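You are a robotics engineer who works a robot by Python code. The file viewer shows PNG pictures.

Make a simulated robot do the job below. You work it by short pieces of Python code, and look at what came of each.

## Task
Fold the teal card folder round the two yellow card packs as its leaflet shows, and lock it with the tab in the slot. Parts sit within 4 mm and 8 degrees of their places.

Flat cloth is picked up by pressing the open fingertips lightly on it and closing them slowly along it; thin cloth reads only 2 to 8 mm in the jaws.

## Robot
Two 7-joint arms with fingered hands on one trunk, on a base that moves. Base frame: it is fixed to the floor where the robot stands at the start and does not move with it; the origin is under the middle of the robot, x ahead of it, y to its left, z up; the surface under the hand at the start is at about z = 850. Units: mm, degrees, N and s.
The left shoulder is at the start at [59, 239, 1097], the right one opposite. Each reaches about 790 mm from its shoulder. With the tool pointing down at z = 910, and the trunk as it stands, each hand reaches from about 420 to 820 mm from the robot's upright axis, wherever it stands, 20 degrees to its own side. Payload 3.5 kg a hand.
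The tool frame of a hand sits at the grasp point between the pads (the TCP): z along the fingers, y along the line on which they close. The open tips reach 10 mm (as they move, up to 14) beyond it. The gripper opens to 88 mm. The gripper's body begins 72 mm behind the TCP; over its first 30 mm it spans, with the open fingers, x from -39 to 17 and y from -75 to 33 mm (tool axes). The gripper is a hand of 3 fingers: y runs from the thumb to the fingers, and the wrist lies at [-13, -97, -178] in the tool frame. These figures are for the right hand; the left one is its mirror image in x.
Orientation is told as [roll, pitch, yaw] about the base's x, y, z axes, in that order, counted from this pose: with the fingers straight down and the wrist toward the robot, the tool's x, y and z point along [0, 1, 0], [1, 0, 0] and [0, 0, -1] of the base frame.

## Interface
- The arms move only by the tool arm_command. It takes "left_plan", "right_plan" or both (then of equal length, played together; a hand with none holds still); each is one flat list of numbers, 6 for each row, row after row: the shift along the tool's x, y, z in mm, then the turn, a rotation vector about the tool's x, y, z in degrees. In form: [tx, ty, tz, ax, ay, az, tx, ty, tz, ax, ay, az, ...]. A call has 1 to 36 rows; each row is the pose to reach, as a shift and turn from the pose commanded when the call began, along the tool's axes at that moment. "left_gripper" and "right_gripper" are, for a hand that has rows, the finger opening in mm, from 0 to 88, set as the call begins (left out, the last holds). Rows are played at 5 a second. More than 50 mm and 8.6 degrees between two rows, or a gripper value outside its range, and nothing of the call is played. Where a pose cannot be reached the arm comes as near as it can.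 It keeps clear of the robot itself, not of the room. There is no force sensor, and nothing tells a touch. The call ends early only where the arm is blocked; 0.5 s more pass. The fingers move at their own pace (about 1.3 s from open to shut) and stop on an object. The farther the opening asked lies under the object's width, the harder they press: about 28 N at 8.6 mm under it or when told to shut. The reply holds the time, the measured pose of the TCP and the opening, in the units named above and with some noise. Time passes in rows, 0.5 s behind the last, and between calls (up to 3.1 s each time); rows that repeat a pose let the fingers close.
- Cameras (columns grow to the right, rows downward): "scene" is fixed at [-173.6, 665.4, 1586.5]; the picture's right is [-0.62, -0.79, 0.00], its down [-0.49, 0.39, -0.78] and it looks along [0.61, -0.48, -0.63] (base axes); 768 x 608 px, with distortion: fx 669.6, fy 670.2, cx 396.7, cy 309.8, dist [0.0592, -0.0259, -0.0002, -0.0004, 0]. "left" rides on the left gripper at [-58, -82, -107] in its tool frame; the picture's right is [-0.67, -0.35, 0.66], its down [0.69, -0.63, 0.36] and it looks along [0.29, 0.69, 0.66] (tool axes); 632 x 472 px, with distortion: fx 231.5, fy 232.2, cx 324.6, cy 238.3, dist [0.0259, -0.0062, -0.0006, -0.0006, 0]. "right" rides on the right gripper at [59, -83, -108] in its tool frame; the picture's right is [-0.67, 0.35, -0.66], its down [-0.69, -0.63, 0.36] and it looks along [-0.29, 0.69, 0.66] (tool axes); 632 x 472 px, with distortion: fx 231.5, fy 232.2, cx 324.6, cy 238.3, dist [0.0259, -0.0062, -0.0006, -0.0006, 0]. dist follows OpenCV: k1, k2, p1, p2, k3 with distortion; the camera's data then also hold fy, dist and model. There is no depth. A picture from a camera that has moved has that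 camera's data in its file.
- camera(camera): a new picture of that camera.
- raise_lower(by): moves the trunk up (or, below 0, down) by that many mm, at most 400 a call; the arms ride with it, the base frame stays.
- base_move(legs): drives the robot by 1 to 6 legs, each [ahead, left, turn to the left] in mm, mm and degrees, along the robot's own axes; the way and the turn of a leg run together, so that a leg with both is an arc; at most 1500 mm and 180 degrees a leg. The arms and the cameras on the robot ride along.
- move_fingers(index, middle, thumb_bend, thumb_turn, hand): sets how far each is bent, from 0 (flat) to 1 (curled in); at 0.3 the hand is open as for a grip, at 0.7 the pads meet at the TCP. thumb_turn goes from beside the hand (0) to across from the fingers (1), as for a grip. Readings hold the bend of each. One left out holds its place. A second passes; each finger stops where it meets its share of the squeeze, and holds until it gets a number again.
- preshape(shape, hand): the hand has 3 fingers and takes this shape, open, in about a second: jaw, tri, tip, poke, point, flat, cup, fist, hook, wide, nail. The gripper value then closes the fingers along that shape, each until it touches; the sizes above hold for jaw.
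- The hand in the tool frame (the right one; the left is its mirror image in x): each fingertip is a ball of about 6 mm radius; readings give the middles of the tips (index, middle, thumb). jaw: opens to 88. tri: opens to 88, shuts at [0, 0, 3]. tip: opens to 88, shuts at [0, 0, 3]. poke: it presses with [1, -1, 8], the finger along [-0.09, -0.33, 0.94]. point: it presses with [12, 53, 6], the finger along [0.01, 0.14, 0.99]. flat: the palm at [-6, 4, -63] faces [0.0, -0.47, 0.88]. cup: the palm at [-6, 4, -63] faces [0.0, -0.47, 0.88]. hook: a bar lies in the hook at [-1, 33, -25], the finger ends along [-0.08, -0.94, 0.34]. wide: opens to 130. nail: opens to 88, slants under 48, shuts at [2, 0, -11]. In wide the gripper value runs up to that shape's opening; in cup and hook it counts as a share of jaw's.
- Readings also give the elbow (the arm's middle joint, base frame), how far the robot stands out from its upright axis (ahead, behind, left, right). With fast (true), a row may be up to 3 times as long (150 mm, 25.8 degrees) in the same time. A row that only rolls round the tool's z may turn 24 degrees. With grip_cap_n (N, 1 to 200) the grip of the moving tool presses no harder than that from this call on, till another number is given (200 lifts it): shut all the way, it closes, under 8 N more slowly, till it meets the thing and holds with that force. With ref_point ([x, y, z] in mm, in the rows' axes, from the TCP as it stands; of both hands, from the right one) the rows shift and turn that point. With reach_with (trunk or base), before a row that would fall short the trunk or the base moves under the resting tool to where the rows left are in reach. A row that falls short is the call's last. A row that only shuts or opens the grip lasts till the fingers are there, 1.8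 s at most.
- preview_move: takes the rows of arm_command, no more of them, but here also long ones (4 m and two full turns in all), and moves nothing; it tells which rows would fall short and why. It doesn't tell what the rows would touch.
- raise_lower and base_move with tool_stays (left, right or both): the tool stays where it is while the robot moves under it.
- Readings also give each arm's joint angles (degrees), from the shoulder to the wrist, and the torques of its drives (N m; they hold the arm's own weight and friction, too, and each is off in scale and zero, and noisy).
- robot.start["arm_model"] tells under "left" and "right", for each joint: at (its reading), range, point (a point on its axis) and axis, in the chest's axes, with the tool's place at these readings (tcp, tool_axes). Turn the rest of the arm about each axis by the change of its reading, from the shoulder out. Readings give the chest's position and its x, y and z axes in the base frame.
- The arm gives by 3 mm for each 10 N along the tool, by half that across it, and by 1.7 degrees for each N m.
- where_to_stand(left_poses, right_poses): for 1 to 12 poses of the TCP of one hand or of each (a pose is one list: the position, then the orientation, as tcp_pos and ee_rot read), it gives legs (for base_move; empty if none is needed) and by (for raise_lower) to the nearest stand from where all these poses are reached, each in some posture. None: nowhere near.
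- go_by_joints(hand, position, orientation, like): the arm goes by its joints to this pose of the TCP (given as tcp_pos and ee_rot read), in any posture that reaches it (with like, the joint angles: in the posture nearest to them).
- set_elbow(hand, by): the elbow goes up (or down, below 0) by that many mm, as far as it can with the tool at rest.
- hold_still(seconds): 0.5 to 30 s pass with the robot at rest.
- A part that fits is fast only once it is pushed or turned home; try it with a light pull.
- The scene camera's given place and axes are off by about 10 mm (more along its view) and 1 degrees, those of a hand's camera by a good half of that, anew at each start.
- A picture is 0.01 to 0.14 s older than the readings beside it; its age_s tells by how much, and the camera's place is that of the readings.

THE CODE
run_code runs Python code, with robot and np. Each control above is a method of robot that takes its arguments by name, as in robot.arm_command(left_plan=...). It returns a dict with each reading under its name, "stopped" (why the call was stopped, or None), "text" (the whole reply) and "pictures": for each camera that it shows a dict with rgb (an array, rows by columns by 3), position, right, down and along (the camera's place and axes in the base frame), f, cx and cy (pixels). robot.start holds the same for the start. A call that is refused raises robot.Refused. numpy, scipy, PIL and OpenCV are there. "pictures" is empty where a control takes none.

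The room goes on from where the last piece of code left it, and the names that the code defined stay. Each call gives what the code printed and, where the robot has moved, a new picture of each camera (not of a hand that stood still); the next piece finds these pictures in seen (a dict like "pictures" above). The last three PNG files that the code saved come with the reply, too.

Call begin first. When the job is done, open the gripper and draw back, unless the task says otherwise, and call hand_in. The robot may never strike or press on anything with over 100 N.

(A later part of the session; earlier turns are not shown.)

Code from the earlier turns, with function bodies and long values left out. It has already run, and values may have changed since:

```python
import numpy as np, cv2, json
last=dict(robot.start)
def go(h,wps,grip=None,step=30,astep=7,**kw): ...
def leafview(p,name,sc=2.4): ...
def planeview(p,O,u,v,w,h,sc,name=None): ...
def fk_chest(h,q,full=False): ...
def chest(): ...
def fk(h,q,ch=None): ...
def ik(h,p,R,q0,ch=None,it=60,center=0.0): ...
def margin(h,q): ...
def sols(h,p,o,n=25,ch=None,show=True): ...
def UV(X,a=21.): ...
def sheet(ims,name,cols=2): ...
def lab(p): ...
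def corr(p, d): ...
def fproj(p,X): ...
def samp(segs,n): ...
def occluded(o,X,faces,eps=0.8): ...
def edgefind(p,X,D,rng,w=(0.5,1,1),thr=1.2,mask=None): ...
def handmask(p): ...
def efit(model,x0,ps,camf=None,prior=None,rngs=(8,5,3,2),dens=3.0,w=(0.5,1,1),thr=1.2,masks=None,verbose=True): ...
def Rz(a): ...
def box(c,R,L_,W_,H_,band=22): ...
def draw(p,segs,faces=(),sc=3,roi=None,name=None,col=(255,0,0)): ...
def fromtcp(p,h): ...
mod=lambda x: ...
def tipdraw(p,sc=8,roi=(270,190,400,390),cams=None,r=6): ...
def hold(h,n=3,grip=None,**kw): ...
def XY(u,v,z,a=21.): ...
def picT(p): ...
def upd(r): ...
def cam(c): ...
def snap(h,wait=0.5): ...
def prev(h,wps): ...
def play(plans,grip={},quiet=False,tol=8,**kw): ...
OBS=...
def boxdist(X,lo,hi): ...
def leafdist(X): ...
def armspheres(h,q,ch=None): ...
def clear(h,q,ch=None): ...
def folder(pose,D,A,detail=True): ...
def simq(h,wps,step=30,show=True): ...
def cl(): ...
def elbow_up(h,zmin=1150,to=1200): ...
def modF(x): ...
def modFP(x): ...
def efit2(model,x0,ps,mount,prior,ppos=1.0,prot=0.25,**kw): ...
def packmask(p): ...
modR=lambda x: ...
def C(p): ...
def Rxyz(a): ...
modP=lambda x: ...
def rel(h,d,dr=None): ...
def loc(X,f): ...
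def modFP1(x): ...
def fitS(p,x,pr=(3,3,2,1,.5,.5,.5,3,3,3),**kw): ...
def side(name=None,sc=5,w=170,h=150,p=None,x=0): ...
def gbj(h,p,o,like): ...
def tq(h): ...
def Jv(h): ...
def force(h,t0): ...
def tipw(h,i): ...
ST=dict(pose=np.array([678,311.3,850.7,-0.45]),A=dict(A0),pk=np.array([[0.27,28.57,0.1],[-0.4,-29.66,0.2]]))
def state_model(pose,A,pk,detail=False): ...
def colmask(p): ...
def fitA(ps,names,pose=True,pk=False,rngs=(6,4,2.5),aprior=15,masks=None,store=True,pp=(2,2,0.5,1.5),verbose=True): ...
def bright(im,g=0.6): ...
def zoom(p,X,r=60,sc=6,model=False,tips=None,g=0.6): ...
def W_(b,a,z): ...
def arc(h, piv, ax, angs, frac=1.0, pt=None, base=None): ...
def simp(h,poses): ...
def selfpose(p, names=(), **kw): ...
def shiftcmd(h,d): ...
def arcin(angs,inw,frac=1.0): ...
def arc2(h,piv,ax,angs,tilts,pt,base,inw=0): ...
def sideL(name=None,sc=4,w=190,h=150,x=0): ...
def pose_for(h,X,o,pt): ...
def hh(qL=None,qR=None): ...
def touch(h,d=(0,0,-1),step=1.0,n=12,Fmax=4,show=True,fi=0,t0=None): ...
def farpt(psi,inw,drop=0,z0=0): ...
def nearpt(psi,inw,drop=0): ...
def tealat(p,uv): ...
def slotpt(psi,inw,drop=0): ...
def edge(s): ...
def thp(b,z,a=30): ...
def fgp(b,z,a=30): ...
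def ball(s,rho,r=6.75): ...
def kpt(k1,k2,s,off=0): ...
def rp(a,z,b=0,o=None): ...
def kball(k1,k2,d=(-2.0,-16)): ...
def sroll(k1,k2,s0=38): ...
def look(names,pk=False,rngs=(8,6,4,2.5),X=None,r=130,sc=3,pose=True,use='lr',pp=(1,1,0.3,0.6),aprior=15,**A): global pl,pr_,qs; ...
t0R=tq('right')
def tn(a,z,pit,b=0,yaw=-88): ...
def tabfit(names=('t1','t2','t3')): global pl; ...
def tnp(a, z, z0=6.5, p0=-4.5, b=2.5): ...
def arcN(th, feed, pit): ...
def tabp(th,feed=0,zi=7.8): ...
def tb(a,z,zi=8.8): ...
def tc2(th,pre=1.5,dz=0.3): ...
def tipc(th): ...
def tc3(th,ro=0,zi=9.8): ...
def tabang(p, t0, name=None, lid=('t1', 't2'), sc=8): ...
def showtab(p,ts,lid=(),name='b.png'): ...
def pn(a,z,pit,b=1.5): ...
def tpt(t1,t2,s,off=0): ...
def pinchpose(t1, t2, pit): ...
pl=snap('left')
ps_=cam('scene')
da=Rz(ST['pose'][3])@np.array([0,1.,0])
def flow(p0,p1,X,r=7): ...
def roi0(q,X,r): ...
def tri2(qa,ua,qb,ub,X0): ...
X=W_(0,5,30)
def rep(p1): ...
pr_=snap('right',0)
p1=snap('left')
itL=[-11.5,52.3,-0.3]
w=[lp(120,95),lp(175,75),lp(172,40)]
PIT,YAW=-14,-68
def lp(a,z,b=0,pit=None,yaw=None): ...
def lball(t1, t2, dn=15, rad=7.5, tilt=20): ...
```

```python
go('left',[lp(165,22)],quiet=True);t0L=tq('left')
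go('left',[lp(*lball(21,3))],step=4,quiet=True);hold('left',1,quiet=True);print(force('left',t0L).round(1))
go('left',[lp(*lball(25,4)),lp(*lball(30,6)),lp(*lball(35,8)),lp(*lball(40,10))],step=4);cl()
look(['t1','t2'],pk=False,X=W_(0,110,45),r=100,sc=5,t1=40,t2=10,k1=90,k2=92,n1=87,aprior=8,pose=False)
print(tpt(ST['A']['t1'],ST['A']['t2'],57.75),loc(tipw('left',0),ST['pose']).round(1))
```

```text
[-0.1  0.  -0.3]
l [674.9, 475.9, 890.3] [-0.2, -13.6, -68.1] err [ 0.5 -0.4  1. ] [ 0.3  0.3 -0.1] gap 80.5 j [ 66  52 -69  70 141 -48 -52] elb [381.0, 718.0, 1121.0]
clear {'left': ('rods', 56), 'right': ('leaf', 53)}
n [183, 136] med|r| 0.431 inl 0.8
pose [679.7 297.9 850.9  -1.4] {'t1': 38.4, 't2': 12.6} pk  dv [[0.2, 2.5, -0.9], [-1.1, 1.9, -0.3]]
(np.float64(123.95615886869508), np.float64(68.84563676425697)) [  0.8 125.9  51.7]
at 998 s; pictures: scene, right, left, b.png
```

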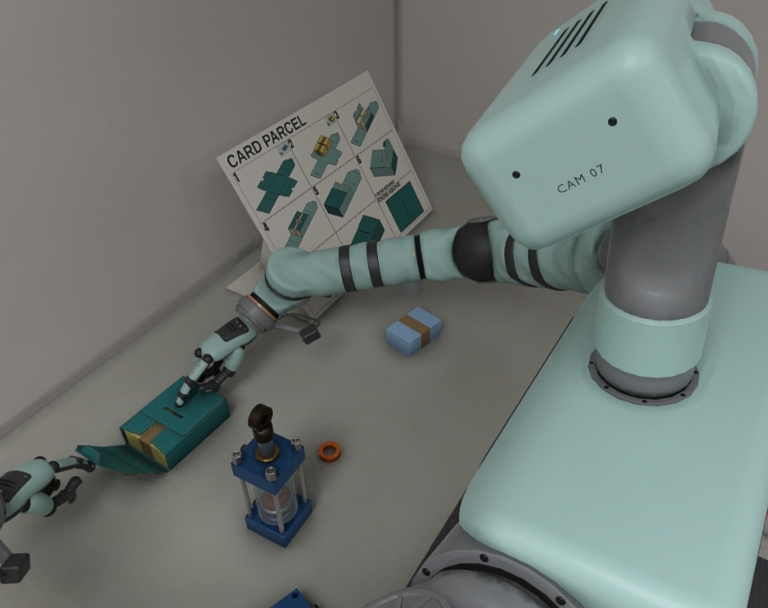

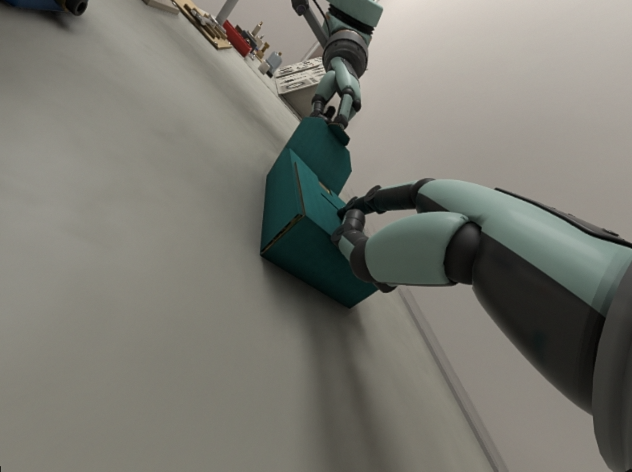

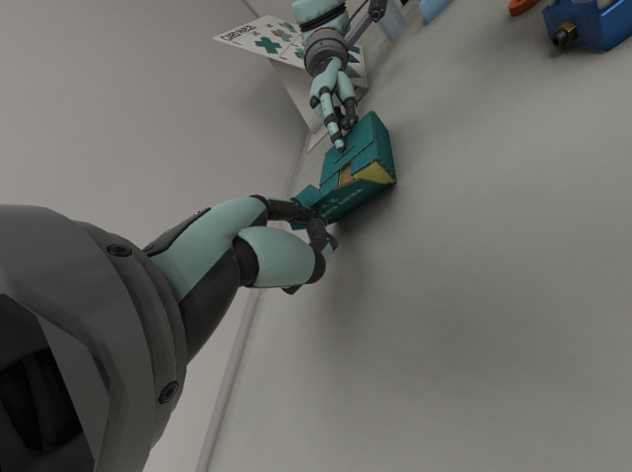

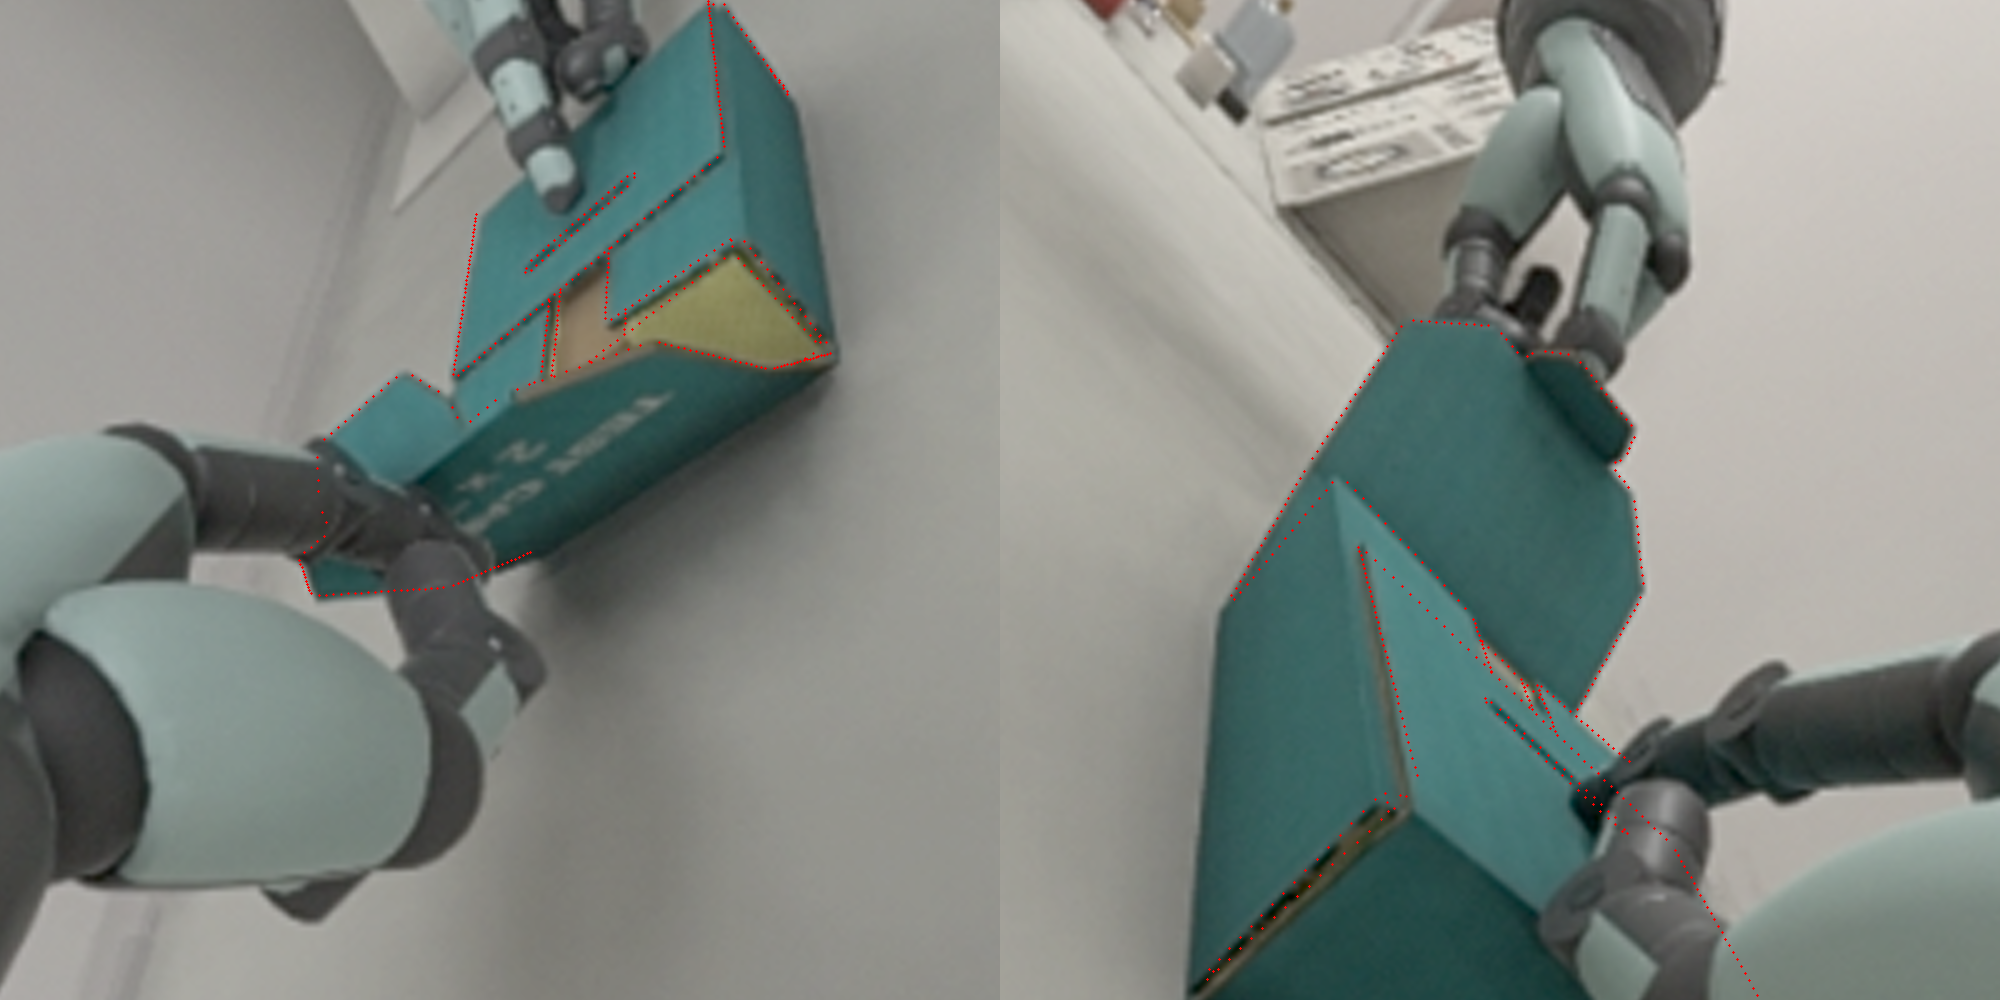

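```python
w=[lp(*lball(45,15,dn=16)),lp(*lball(52,17,dn=17)),lp(*lball(58,19,dn=18)),lp(*lball(65,21,dn=20))]
simq('left',w)
go('left',w,step=4);cl()
look(['t1','t2'],pk=False,X=W_(0,70,55),r=110,sc=4,t1=65,t2=21,aprior=8,pose=False)
print(tpt(ST['A']['t1'],ST['A']['t2'],57.75),loc(tipw('left',0),ST['pose']).round(1),force('right',t0R).round(1))
```

```text
sim left [ 70.  51. -73.  73. 137. -43. -46.] clear ('rods', 58) margin 24 err 0.2
l [674.5, 432.8, 911.0] [-0.2, -13.7, -68.1] err [ 1.1 -0.3  1. ] [ 0.2  0.3 -0.1] gap 80.5 j [ 70  51 -72  74 135 -44 -45] elb [394.0, 709.0, 1134.0]
clear {'left': ('rods', 69), 'right': ('leaf', 53)}
n [103, 144] med|r| 0.328 inl 0.8
pose [679.7 297.9 850.9  -1.4] {'t1': 69.3, 't2': 11.4} pk  dv [[0.3, 0.5, 2.0], [-1.1, 1.8, -0.1]]
(np.float64(80.44094293082301), np.float64(93.00550492217906)) [ 1.6 82.7 72.5] [ 0.2 -0.5  9.1]
at 1001 s; pictures: scene, left, b.png
```

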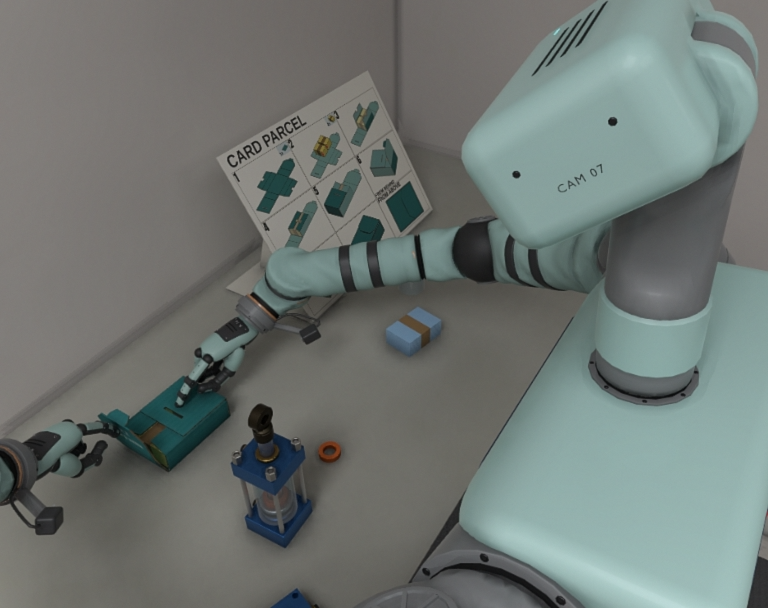

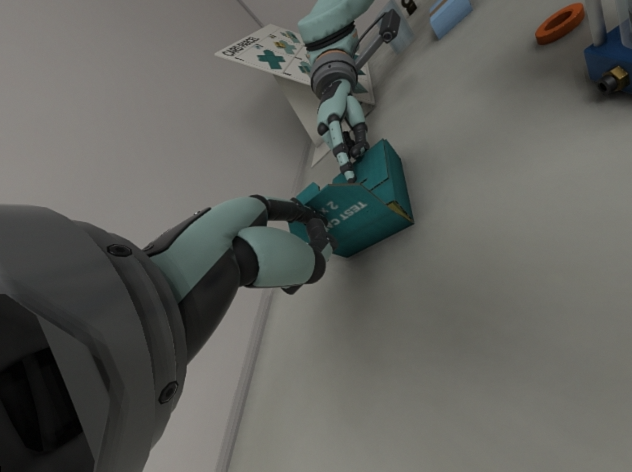

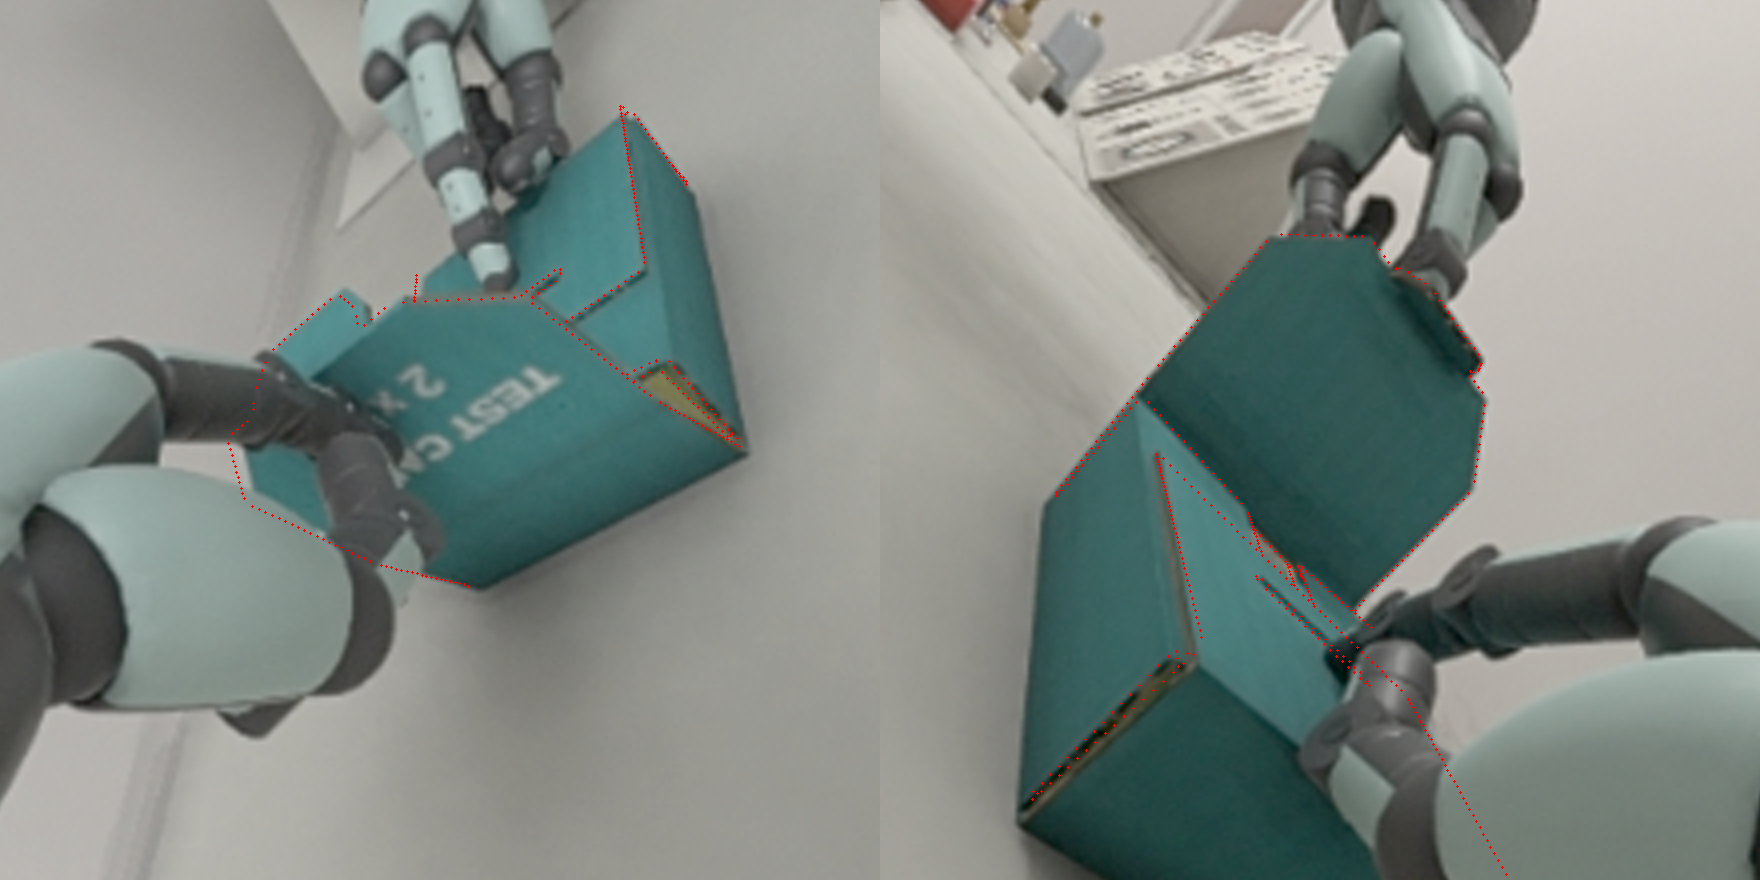

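```python
w=[lp(*tpt(80,12,38,6.5)),lp(*tpt(90,14,38,6.5)),lp(*tpt(92,25,38,6.5))]
simq('left',w)
go('left',w,step=3);cl()
look(['t1','t2'],pk=False,X=W_(0,45,50),r=110,sc=4,t1=92,t2=25,aprior=8,pose=False)
def onlid(P=None):
    P=loc(tipw('left',0),ST['pose']) if P is None else P
    t1,t2=ST['A']['t1'],ST['A']['t2'];h=np.array(tpt(t1,t2,0));ph=np.radians(t1+t2);d=P[1:]-h
    return round(P[0],1),round(d@[np.cos(ph),np.sin(ph)],1),round(d@[np.sin(ph),-np.cos(ph)],1)
print(onlid(),loc(tipw('left',0),ST['pose']).round(1),force('right',t0R).round(1),hh())
```

```text
sim left [ 72.  47. -75.  74. 132. -40. -41.] clear ('rods', 69) margin 30 err 0.2
l [672.1, 392.4, 915.0] [-0.3, -13.8, -68.1] err [-0.3 -1.5  1.8] [ 0.1  0.3 -0.2] gap 0.0 j [ 73  47 -75  75 131 -40 -39] elb [405.0, 687.0, 1140.0]
clear {'left': ('rods', 72), 'right': ('leaf', 53)}
n [81, 134] med|r| 0.319 inl 0.76
pose [679.7 297.9 850.9  -1.4] {'t1': 94.4, 't2': 25.2} pk  dv [[0.4, -1.5, 1.3], [-3.4, 1.9, -1.7]]
(np.float64(0.0), np.float64(39.6), np.float64(9.8)) [ 0.  43.5 77.6] [ 0.8 -0.3  8.1] (104, 6, 6)
at 1005 s; pictures: scene, left, b.png
```

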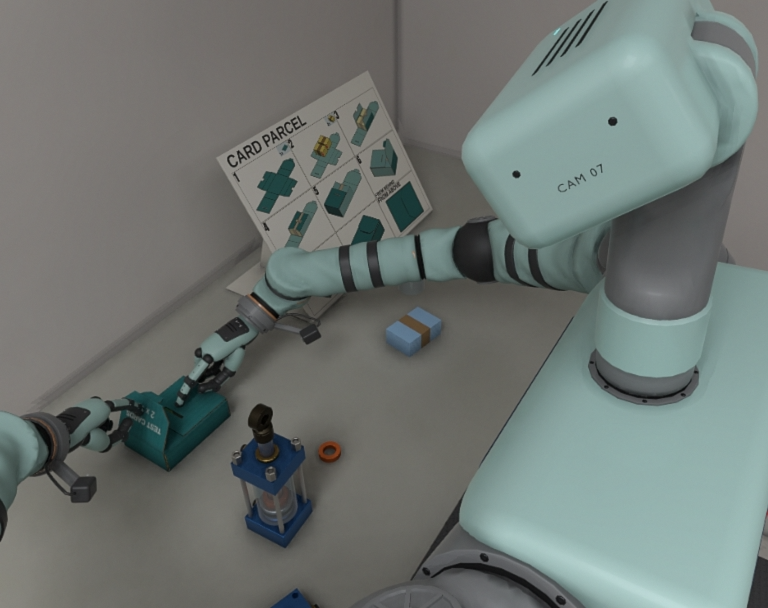

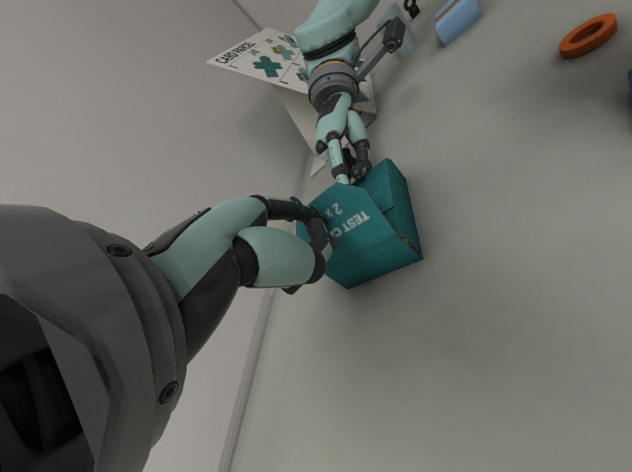

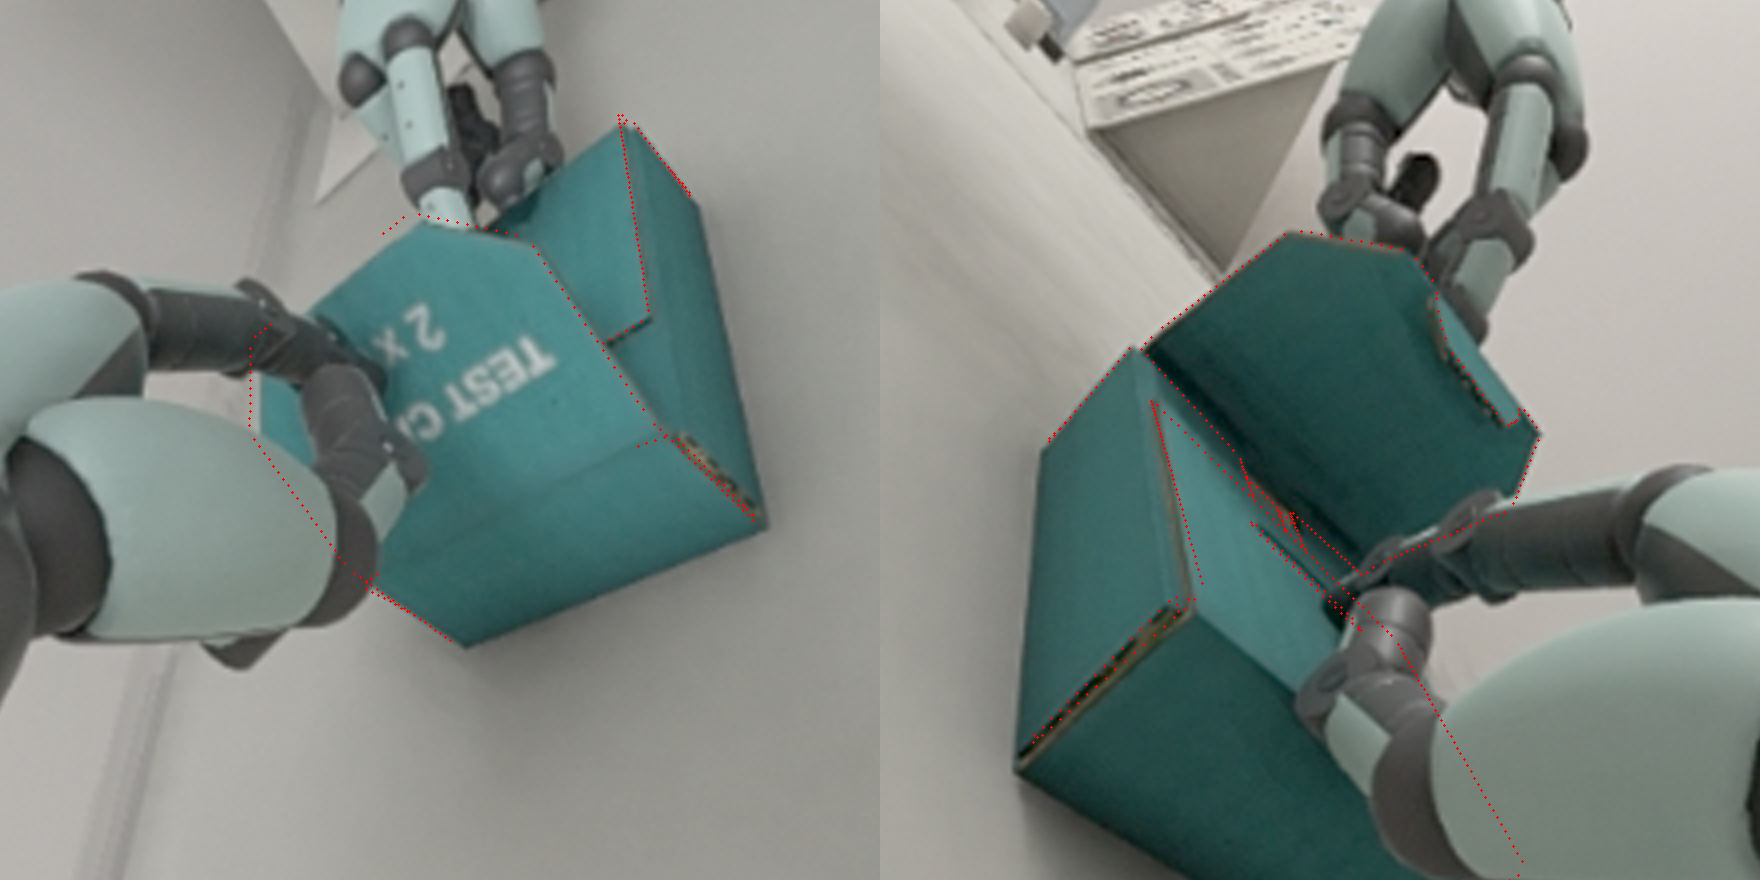

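```python
for pit,yaw in [(-14,-68),(-22,-68),(-28,-68),(-28,-60),(-34,-60),(-28,-50)]:
    print(pit,yaw,end=' ')
    simq('left',[lp(*tpt(92,45,38,7),pit=(pit-14)/2,yaw=(yaw-68)/2),lp(*tpt(92,70,38,7),pit=pit,yaw=yaw),lp(*tpt(90,92,38,7),pit=pit,yaw=yaw)],step=10)
print(OBS)
print(last['left_fingertips'])
```

```text
-14 -68  sim left [ 71.  42. -75.  70. 129. -37. -42.] clear ('rods', 47) margin 33 err 0.1
-22 -68  sim left [ 63.  41. -66.  69. 134. -36. -54.] clear ('rods', 13) margin 30 err 0.2
-28 -68  sim left [ 57.  38. -59.  67. 138. -38. -63.] clear ('rods', -14) margin 26 err 0.1
-28 -60  sim left [ 58.  43. -65.  77. 126. -21. -53.] clear ('rods', -8) margin 34 err 0.1
-34 -60  sim left [ 50.  39. -55.  74. 132. -25. -65.] clear ('rods', -40) margin 32 err 0.1
-28 -50  sim left [  81.   46. -106.   86.  113.   17.  -30.] clear ('rods', 25) margin 36 err 0.1
{'rods': ([388, 570, 850], [452, 632, 990]), 'cyl': ([433, 303, 850], [502, 372, 982]), 'cyltop': ([446, 316, 850], [484, 352, 1056]), 'post': ([455, 860, 850], [505, 905, 1000]), 'wall': ([880, -700, 0], [1000, 1500, 2500]), 'table': ([287, -650, 800], [890, 930, 849]), 'blue': ([462, -88, 850], [533, 12, 882]), 'glass': ([535, -175, 850], [600, -110, 950])}
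[[-11.0, 52.9, -1.1], [7.8, -6.4, -49.4], [-15.7, 26.1, -22.9]]
at 1005 s; pictures: none, as the robot has not moved
```

```python
PIT,YAW=-16,-64
w=[lp(*tpt(92,35,39,7),pit=-15,yaw=-66),lp(*tpt(92,45,39,7)),lp(*tpt(92,53,39,7)),lp(*tpt(92,60,39,7))]
simq('left',w)
go('left',w,step=2.5);cl()
look(['t1','t2'],pk=False,X=W_(0,15,45),r=90,sc=5,t1=92,t2=60,aprior=5,pose=True)
print(onlid(),loc(tipw('left',0),ST['pose']).round(1),force('right',t0R).round(1),hh())
```

```text
sim left [ 72.  46. -78.  77. 125. -30. -36.] clear ('rods', 58) margin 36 err 0.0
l [669.8, 371.0, 899.9] [0.1, -16.0, -64.0] err [ 1.2 -2.1  0.7] [ 0.  -0.1  0. ] gap 0.0 j [ 72  46 -78  78 123 -29 -34] elb [408.0, 683.0, 1127.0]
clear {'left': ('rods', 60), 'right': ('leaf', 53)}
n [68, 76] med|r| 0.274 inl 0.77
pose [680.7 302.1 850.9  -1. ] {'t1': 98.3, 't2': 53.6} pk  dv [[-0.0, -0.6, 0.4], [-1.2, -0.8, 0.0]]
(np.float64(0.3), np.float64(42.1), np.float64(5.9)) [ 0.3 17.6 63.2] [ 0.8 -1.   8.9] (82, 6, 6)
at 1010 s; pictures: scene, right, left, b.png
```

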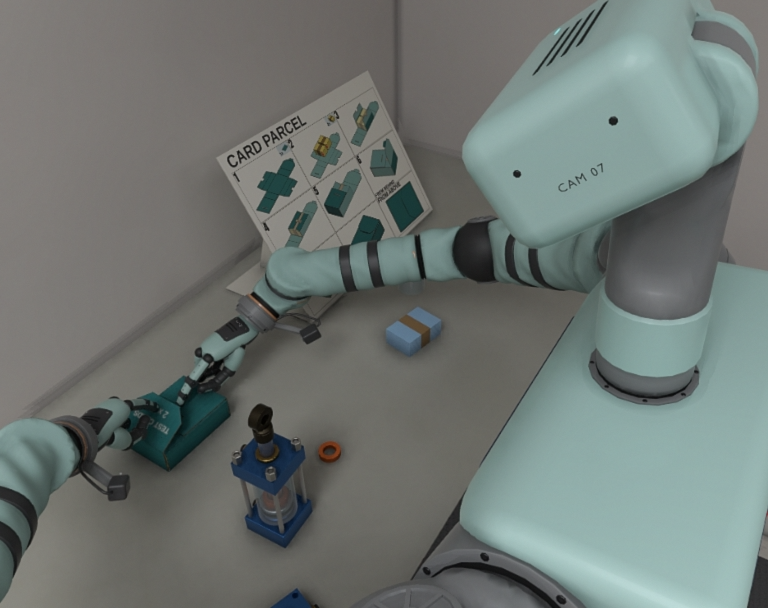

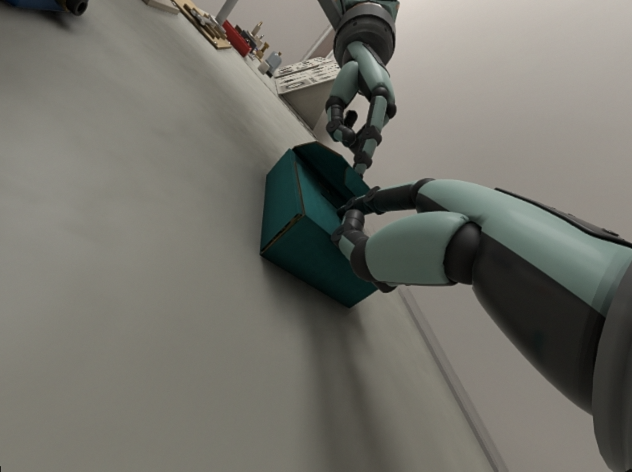

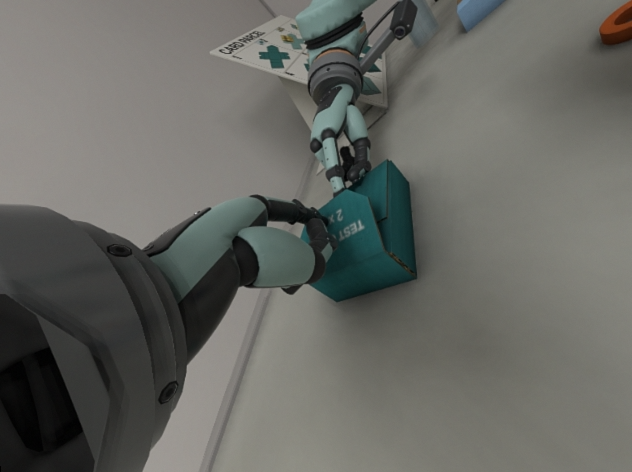

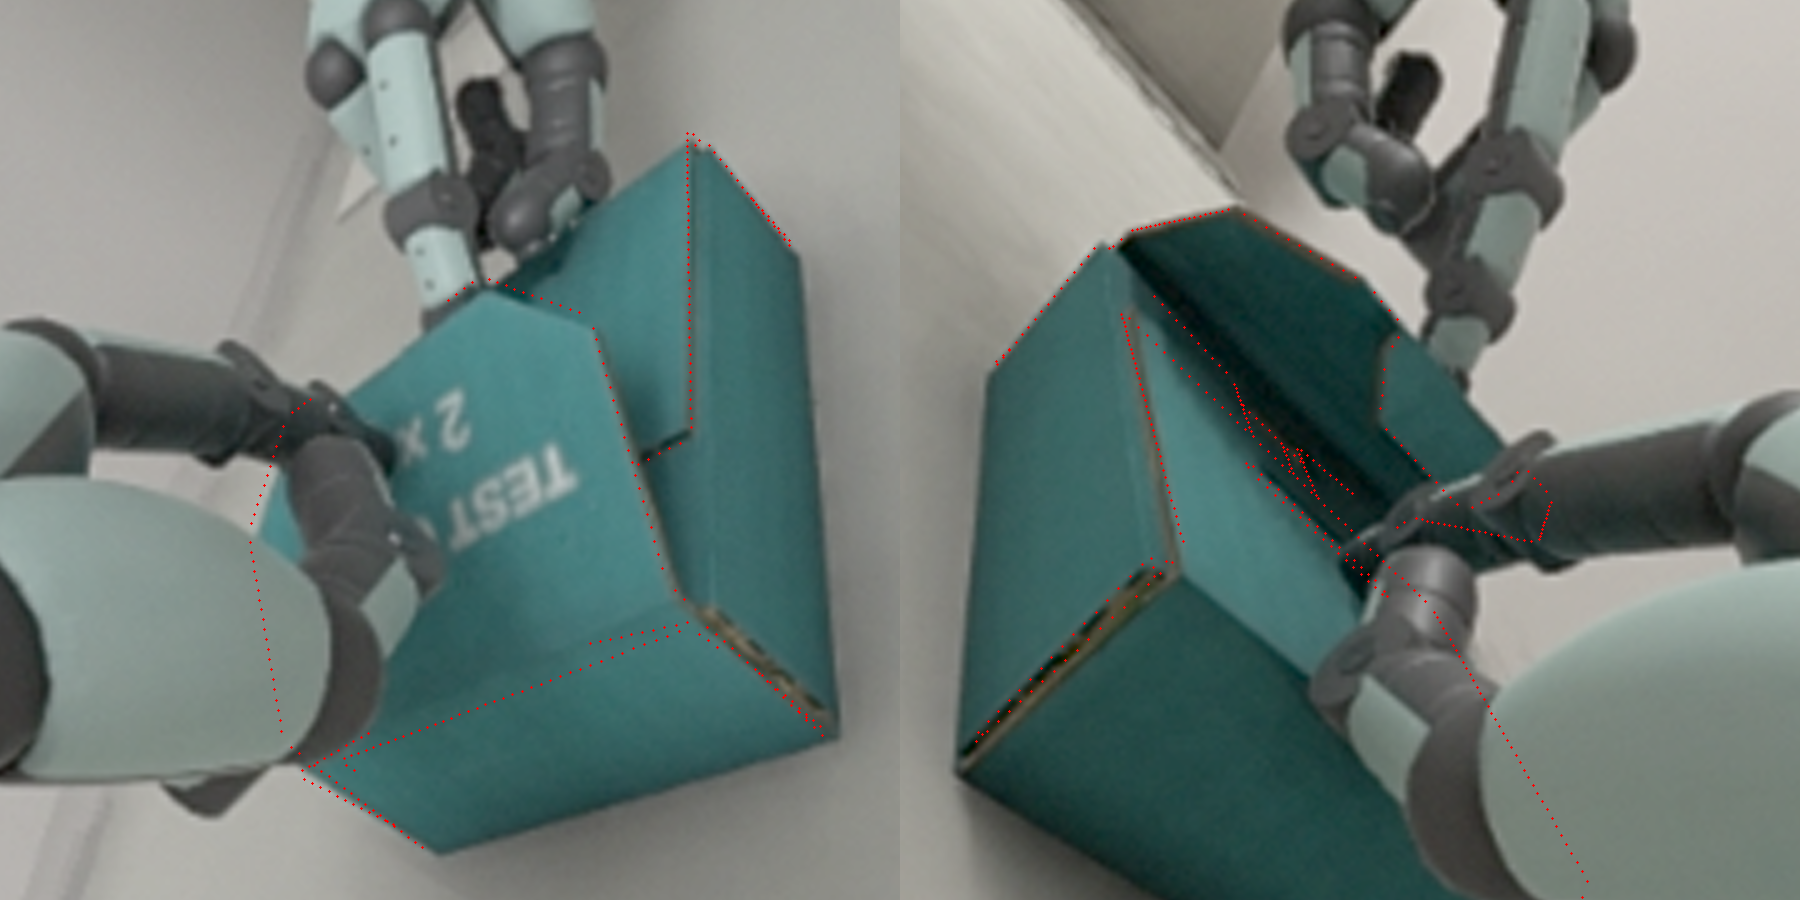

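```python
ST['pose']=np.array([679.8,299.0,850.9,-1.3])
go('left',[lp(*tpt(92,65,39,7)),lp(*tpt(92,70,39,7))],step=2);cl()
def view(name='b.png',X=None,r=45,sc=10,model=False):
    global pl,pr_,ps_
    X=W_(-12,0,42) if X is None else X
    pl=snap('left');pr_=snap('right',0);ps_=cam('scene')
    a=zoom(pr_,X,r=r,sc=sc,model=model,g=0.45);b=zoom(ps_,X,r=r,sc=sc,g=0.5);c=zoom(pl,W_(-10,10,40),r=r*2,sc=sc//2,model=model)
    sheet([a,b,c],name,3)
    print('FL',force('left',t0L).round(1),'FR',force('right',t0R).round(1),'L',loc(tipw('left',0),ST['pose']).round(1),'R',loc(tipw('right',0),ST['pose']).round(1),hh())
view(r=33,sc=10)
```

```text
l [669.3, 369.1, 894.4] [0.0, -16.0, -64.1] err [ 0.7 -1.3  1. ] [-0.   0.  -0.1] gap 80.8 j [ 72  46 -78  77 123 -29 -35] elb [409.0, 680.0, 1129.0]
clear {'left': ('rods', 58), 'right': ('leaf', 54)}
FL [-2.2  2.7  1.8] FR [-0.1 -1.1  9.5] L [ 0.3 20.2 58.1] R [  0.1 -16.1  39. ] (79, 6, 6)
at 1011 s; pictures: scene, right, left, b.png
```

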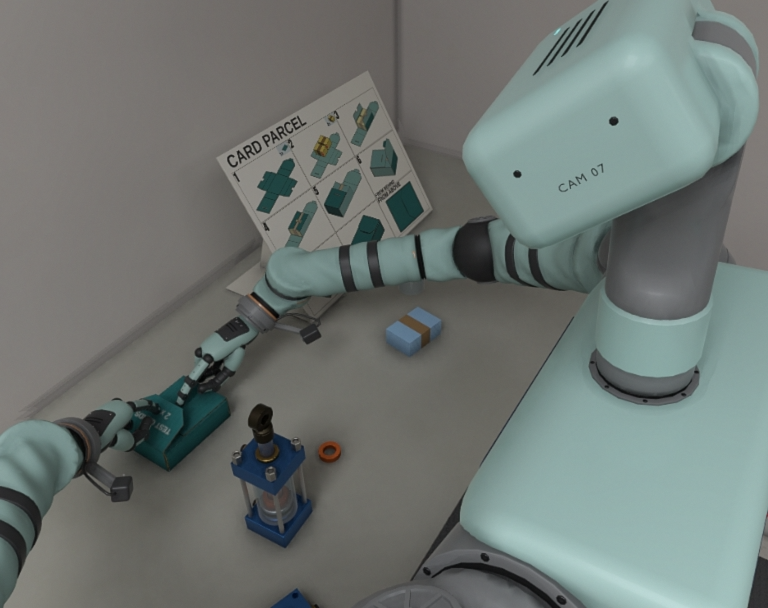

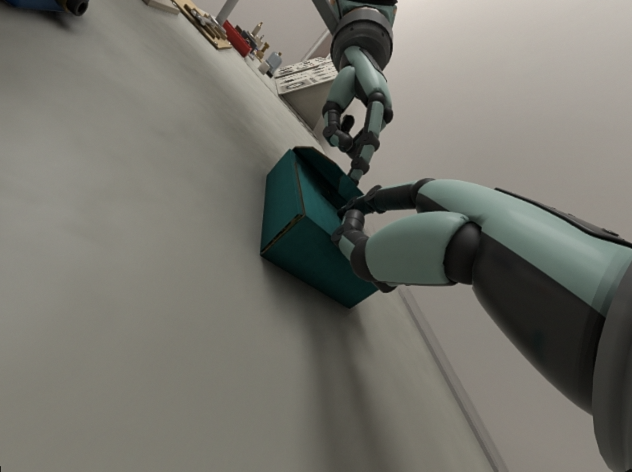

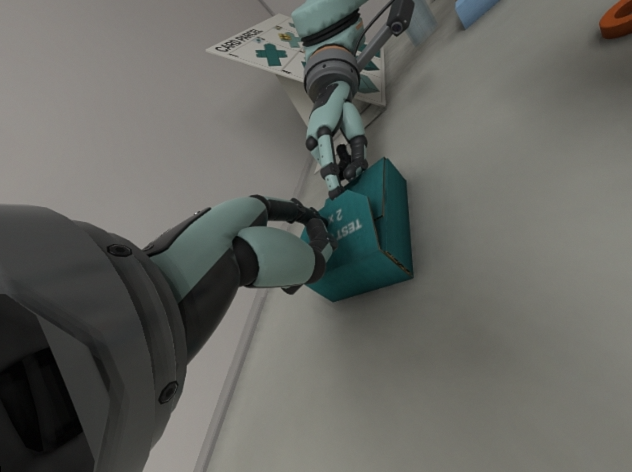

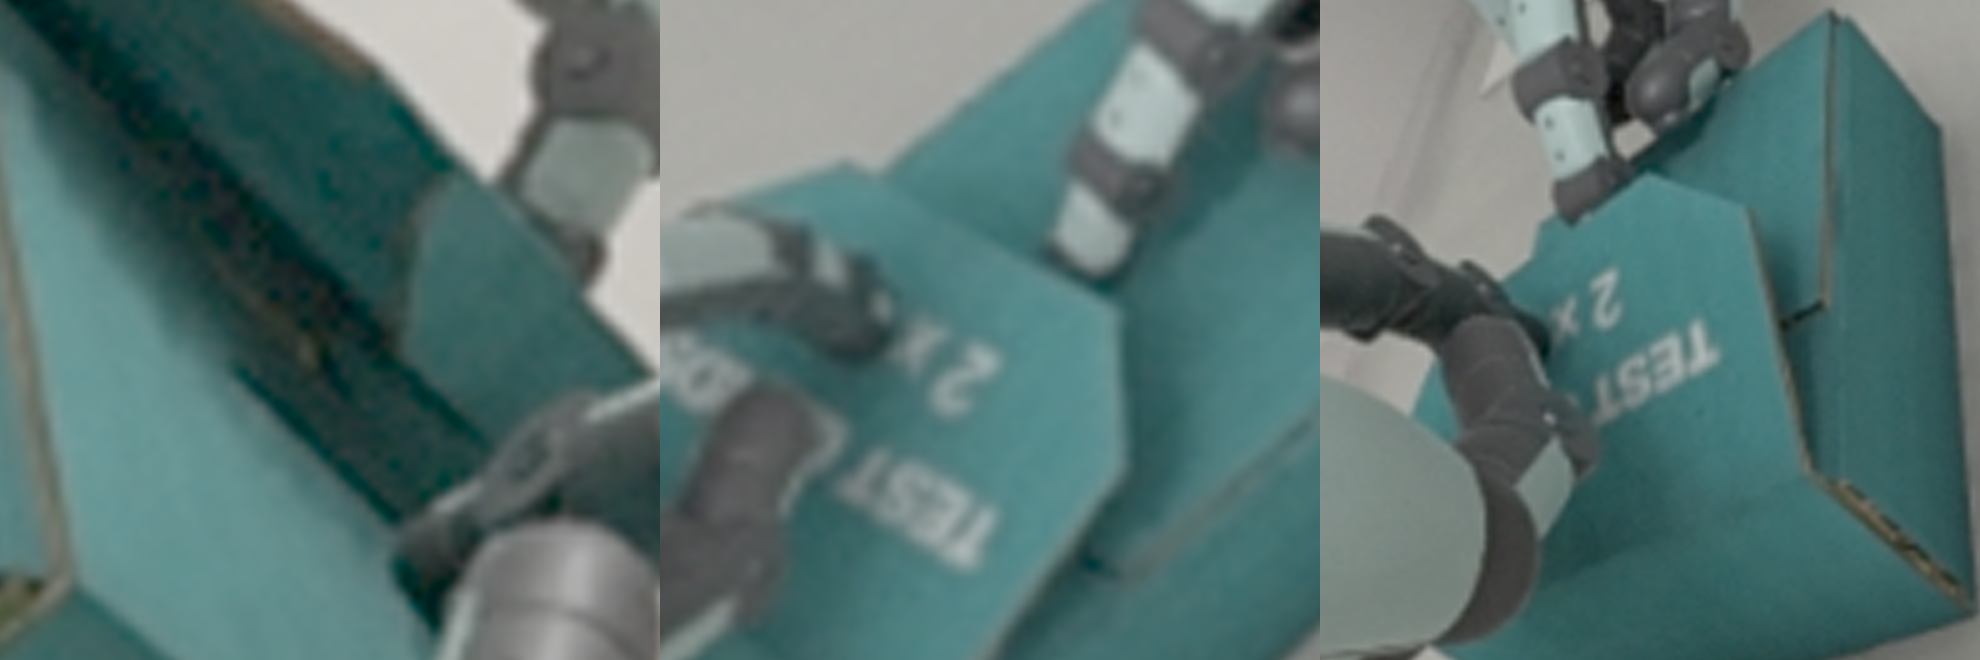

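```python
t0L=tq('left');ims=[]
def rz(r=22,sc=18,X=None):
    p=snap('right',0);return zoom(p,W_(-12,0,38) if X is None else X,r=r,sc=sc,g=0.45)
for t2 in (73,76,78,80):
    go('left',[lp(*tpt(92,t2,38.5,7))],step=1,quiet=True);hold('left',1,quiet=True)
    F=force('left',t0L);print(t2,'FL',F.round(1),'FR',force('right',t0R).round(1),loc(tipw('left',0),ST['pose']).round(1),last['left_fingertips'][0])
    ims.append(rz(sc=14))
    if F[2]>2.5: break
sheet(ims,'a.png',2)
view(r=33,sc=10)
```

```text
73 FL [-0.2  0.8  0.9] FR [-0.1 -1.2  9.4] [-0.5 19.  57.4] [-11.5, 53.5, -0.5]
76 FL [ 0.6 -0.1  0.1] FR [ 0.4 -0.3  8.7] [ 0.4 16.7 54.4] [-12.4, 53.3, -0.4]
78 FL [ 0.8 -0.4 -0.3] FR [ 0.4 -1.   8.8] [-0.3 17.8 53. ] [-12.2, 53.1, -0.6]
80 FL [ 0.8 -0.5 -0.6] FR [ 0.2 -1.3  9.2] [ 1.4 17.  52.9] [-12.7, 52.7, -1.1]
FL [ 0.2 -0.5  0.6] FR [ 0.3 -1.2  8.9] L [ 1.4 16.8 53. ] R [ -0.  -15.6  39.5] (76, 6, 6)
at 1018 s; pictures: scene, right, left, a.png, b.png
```

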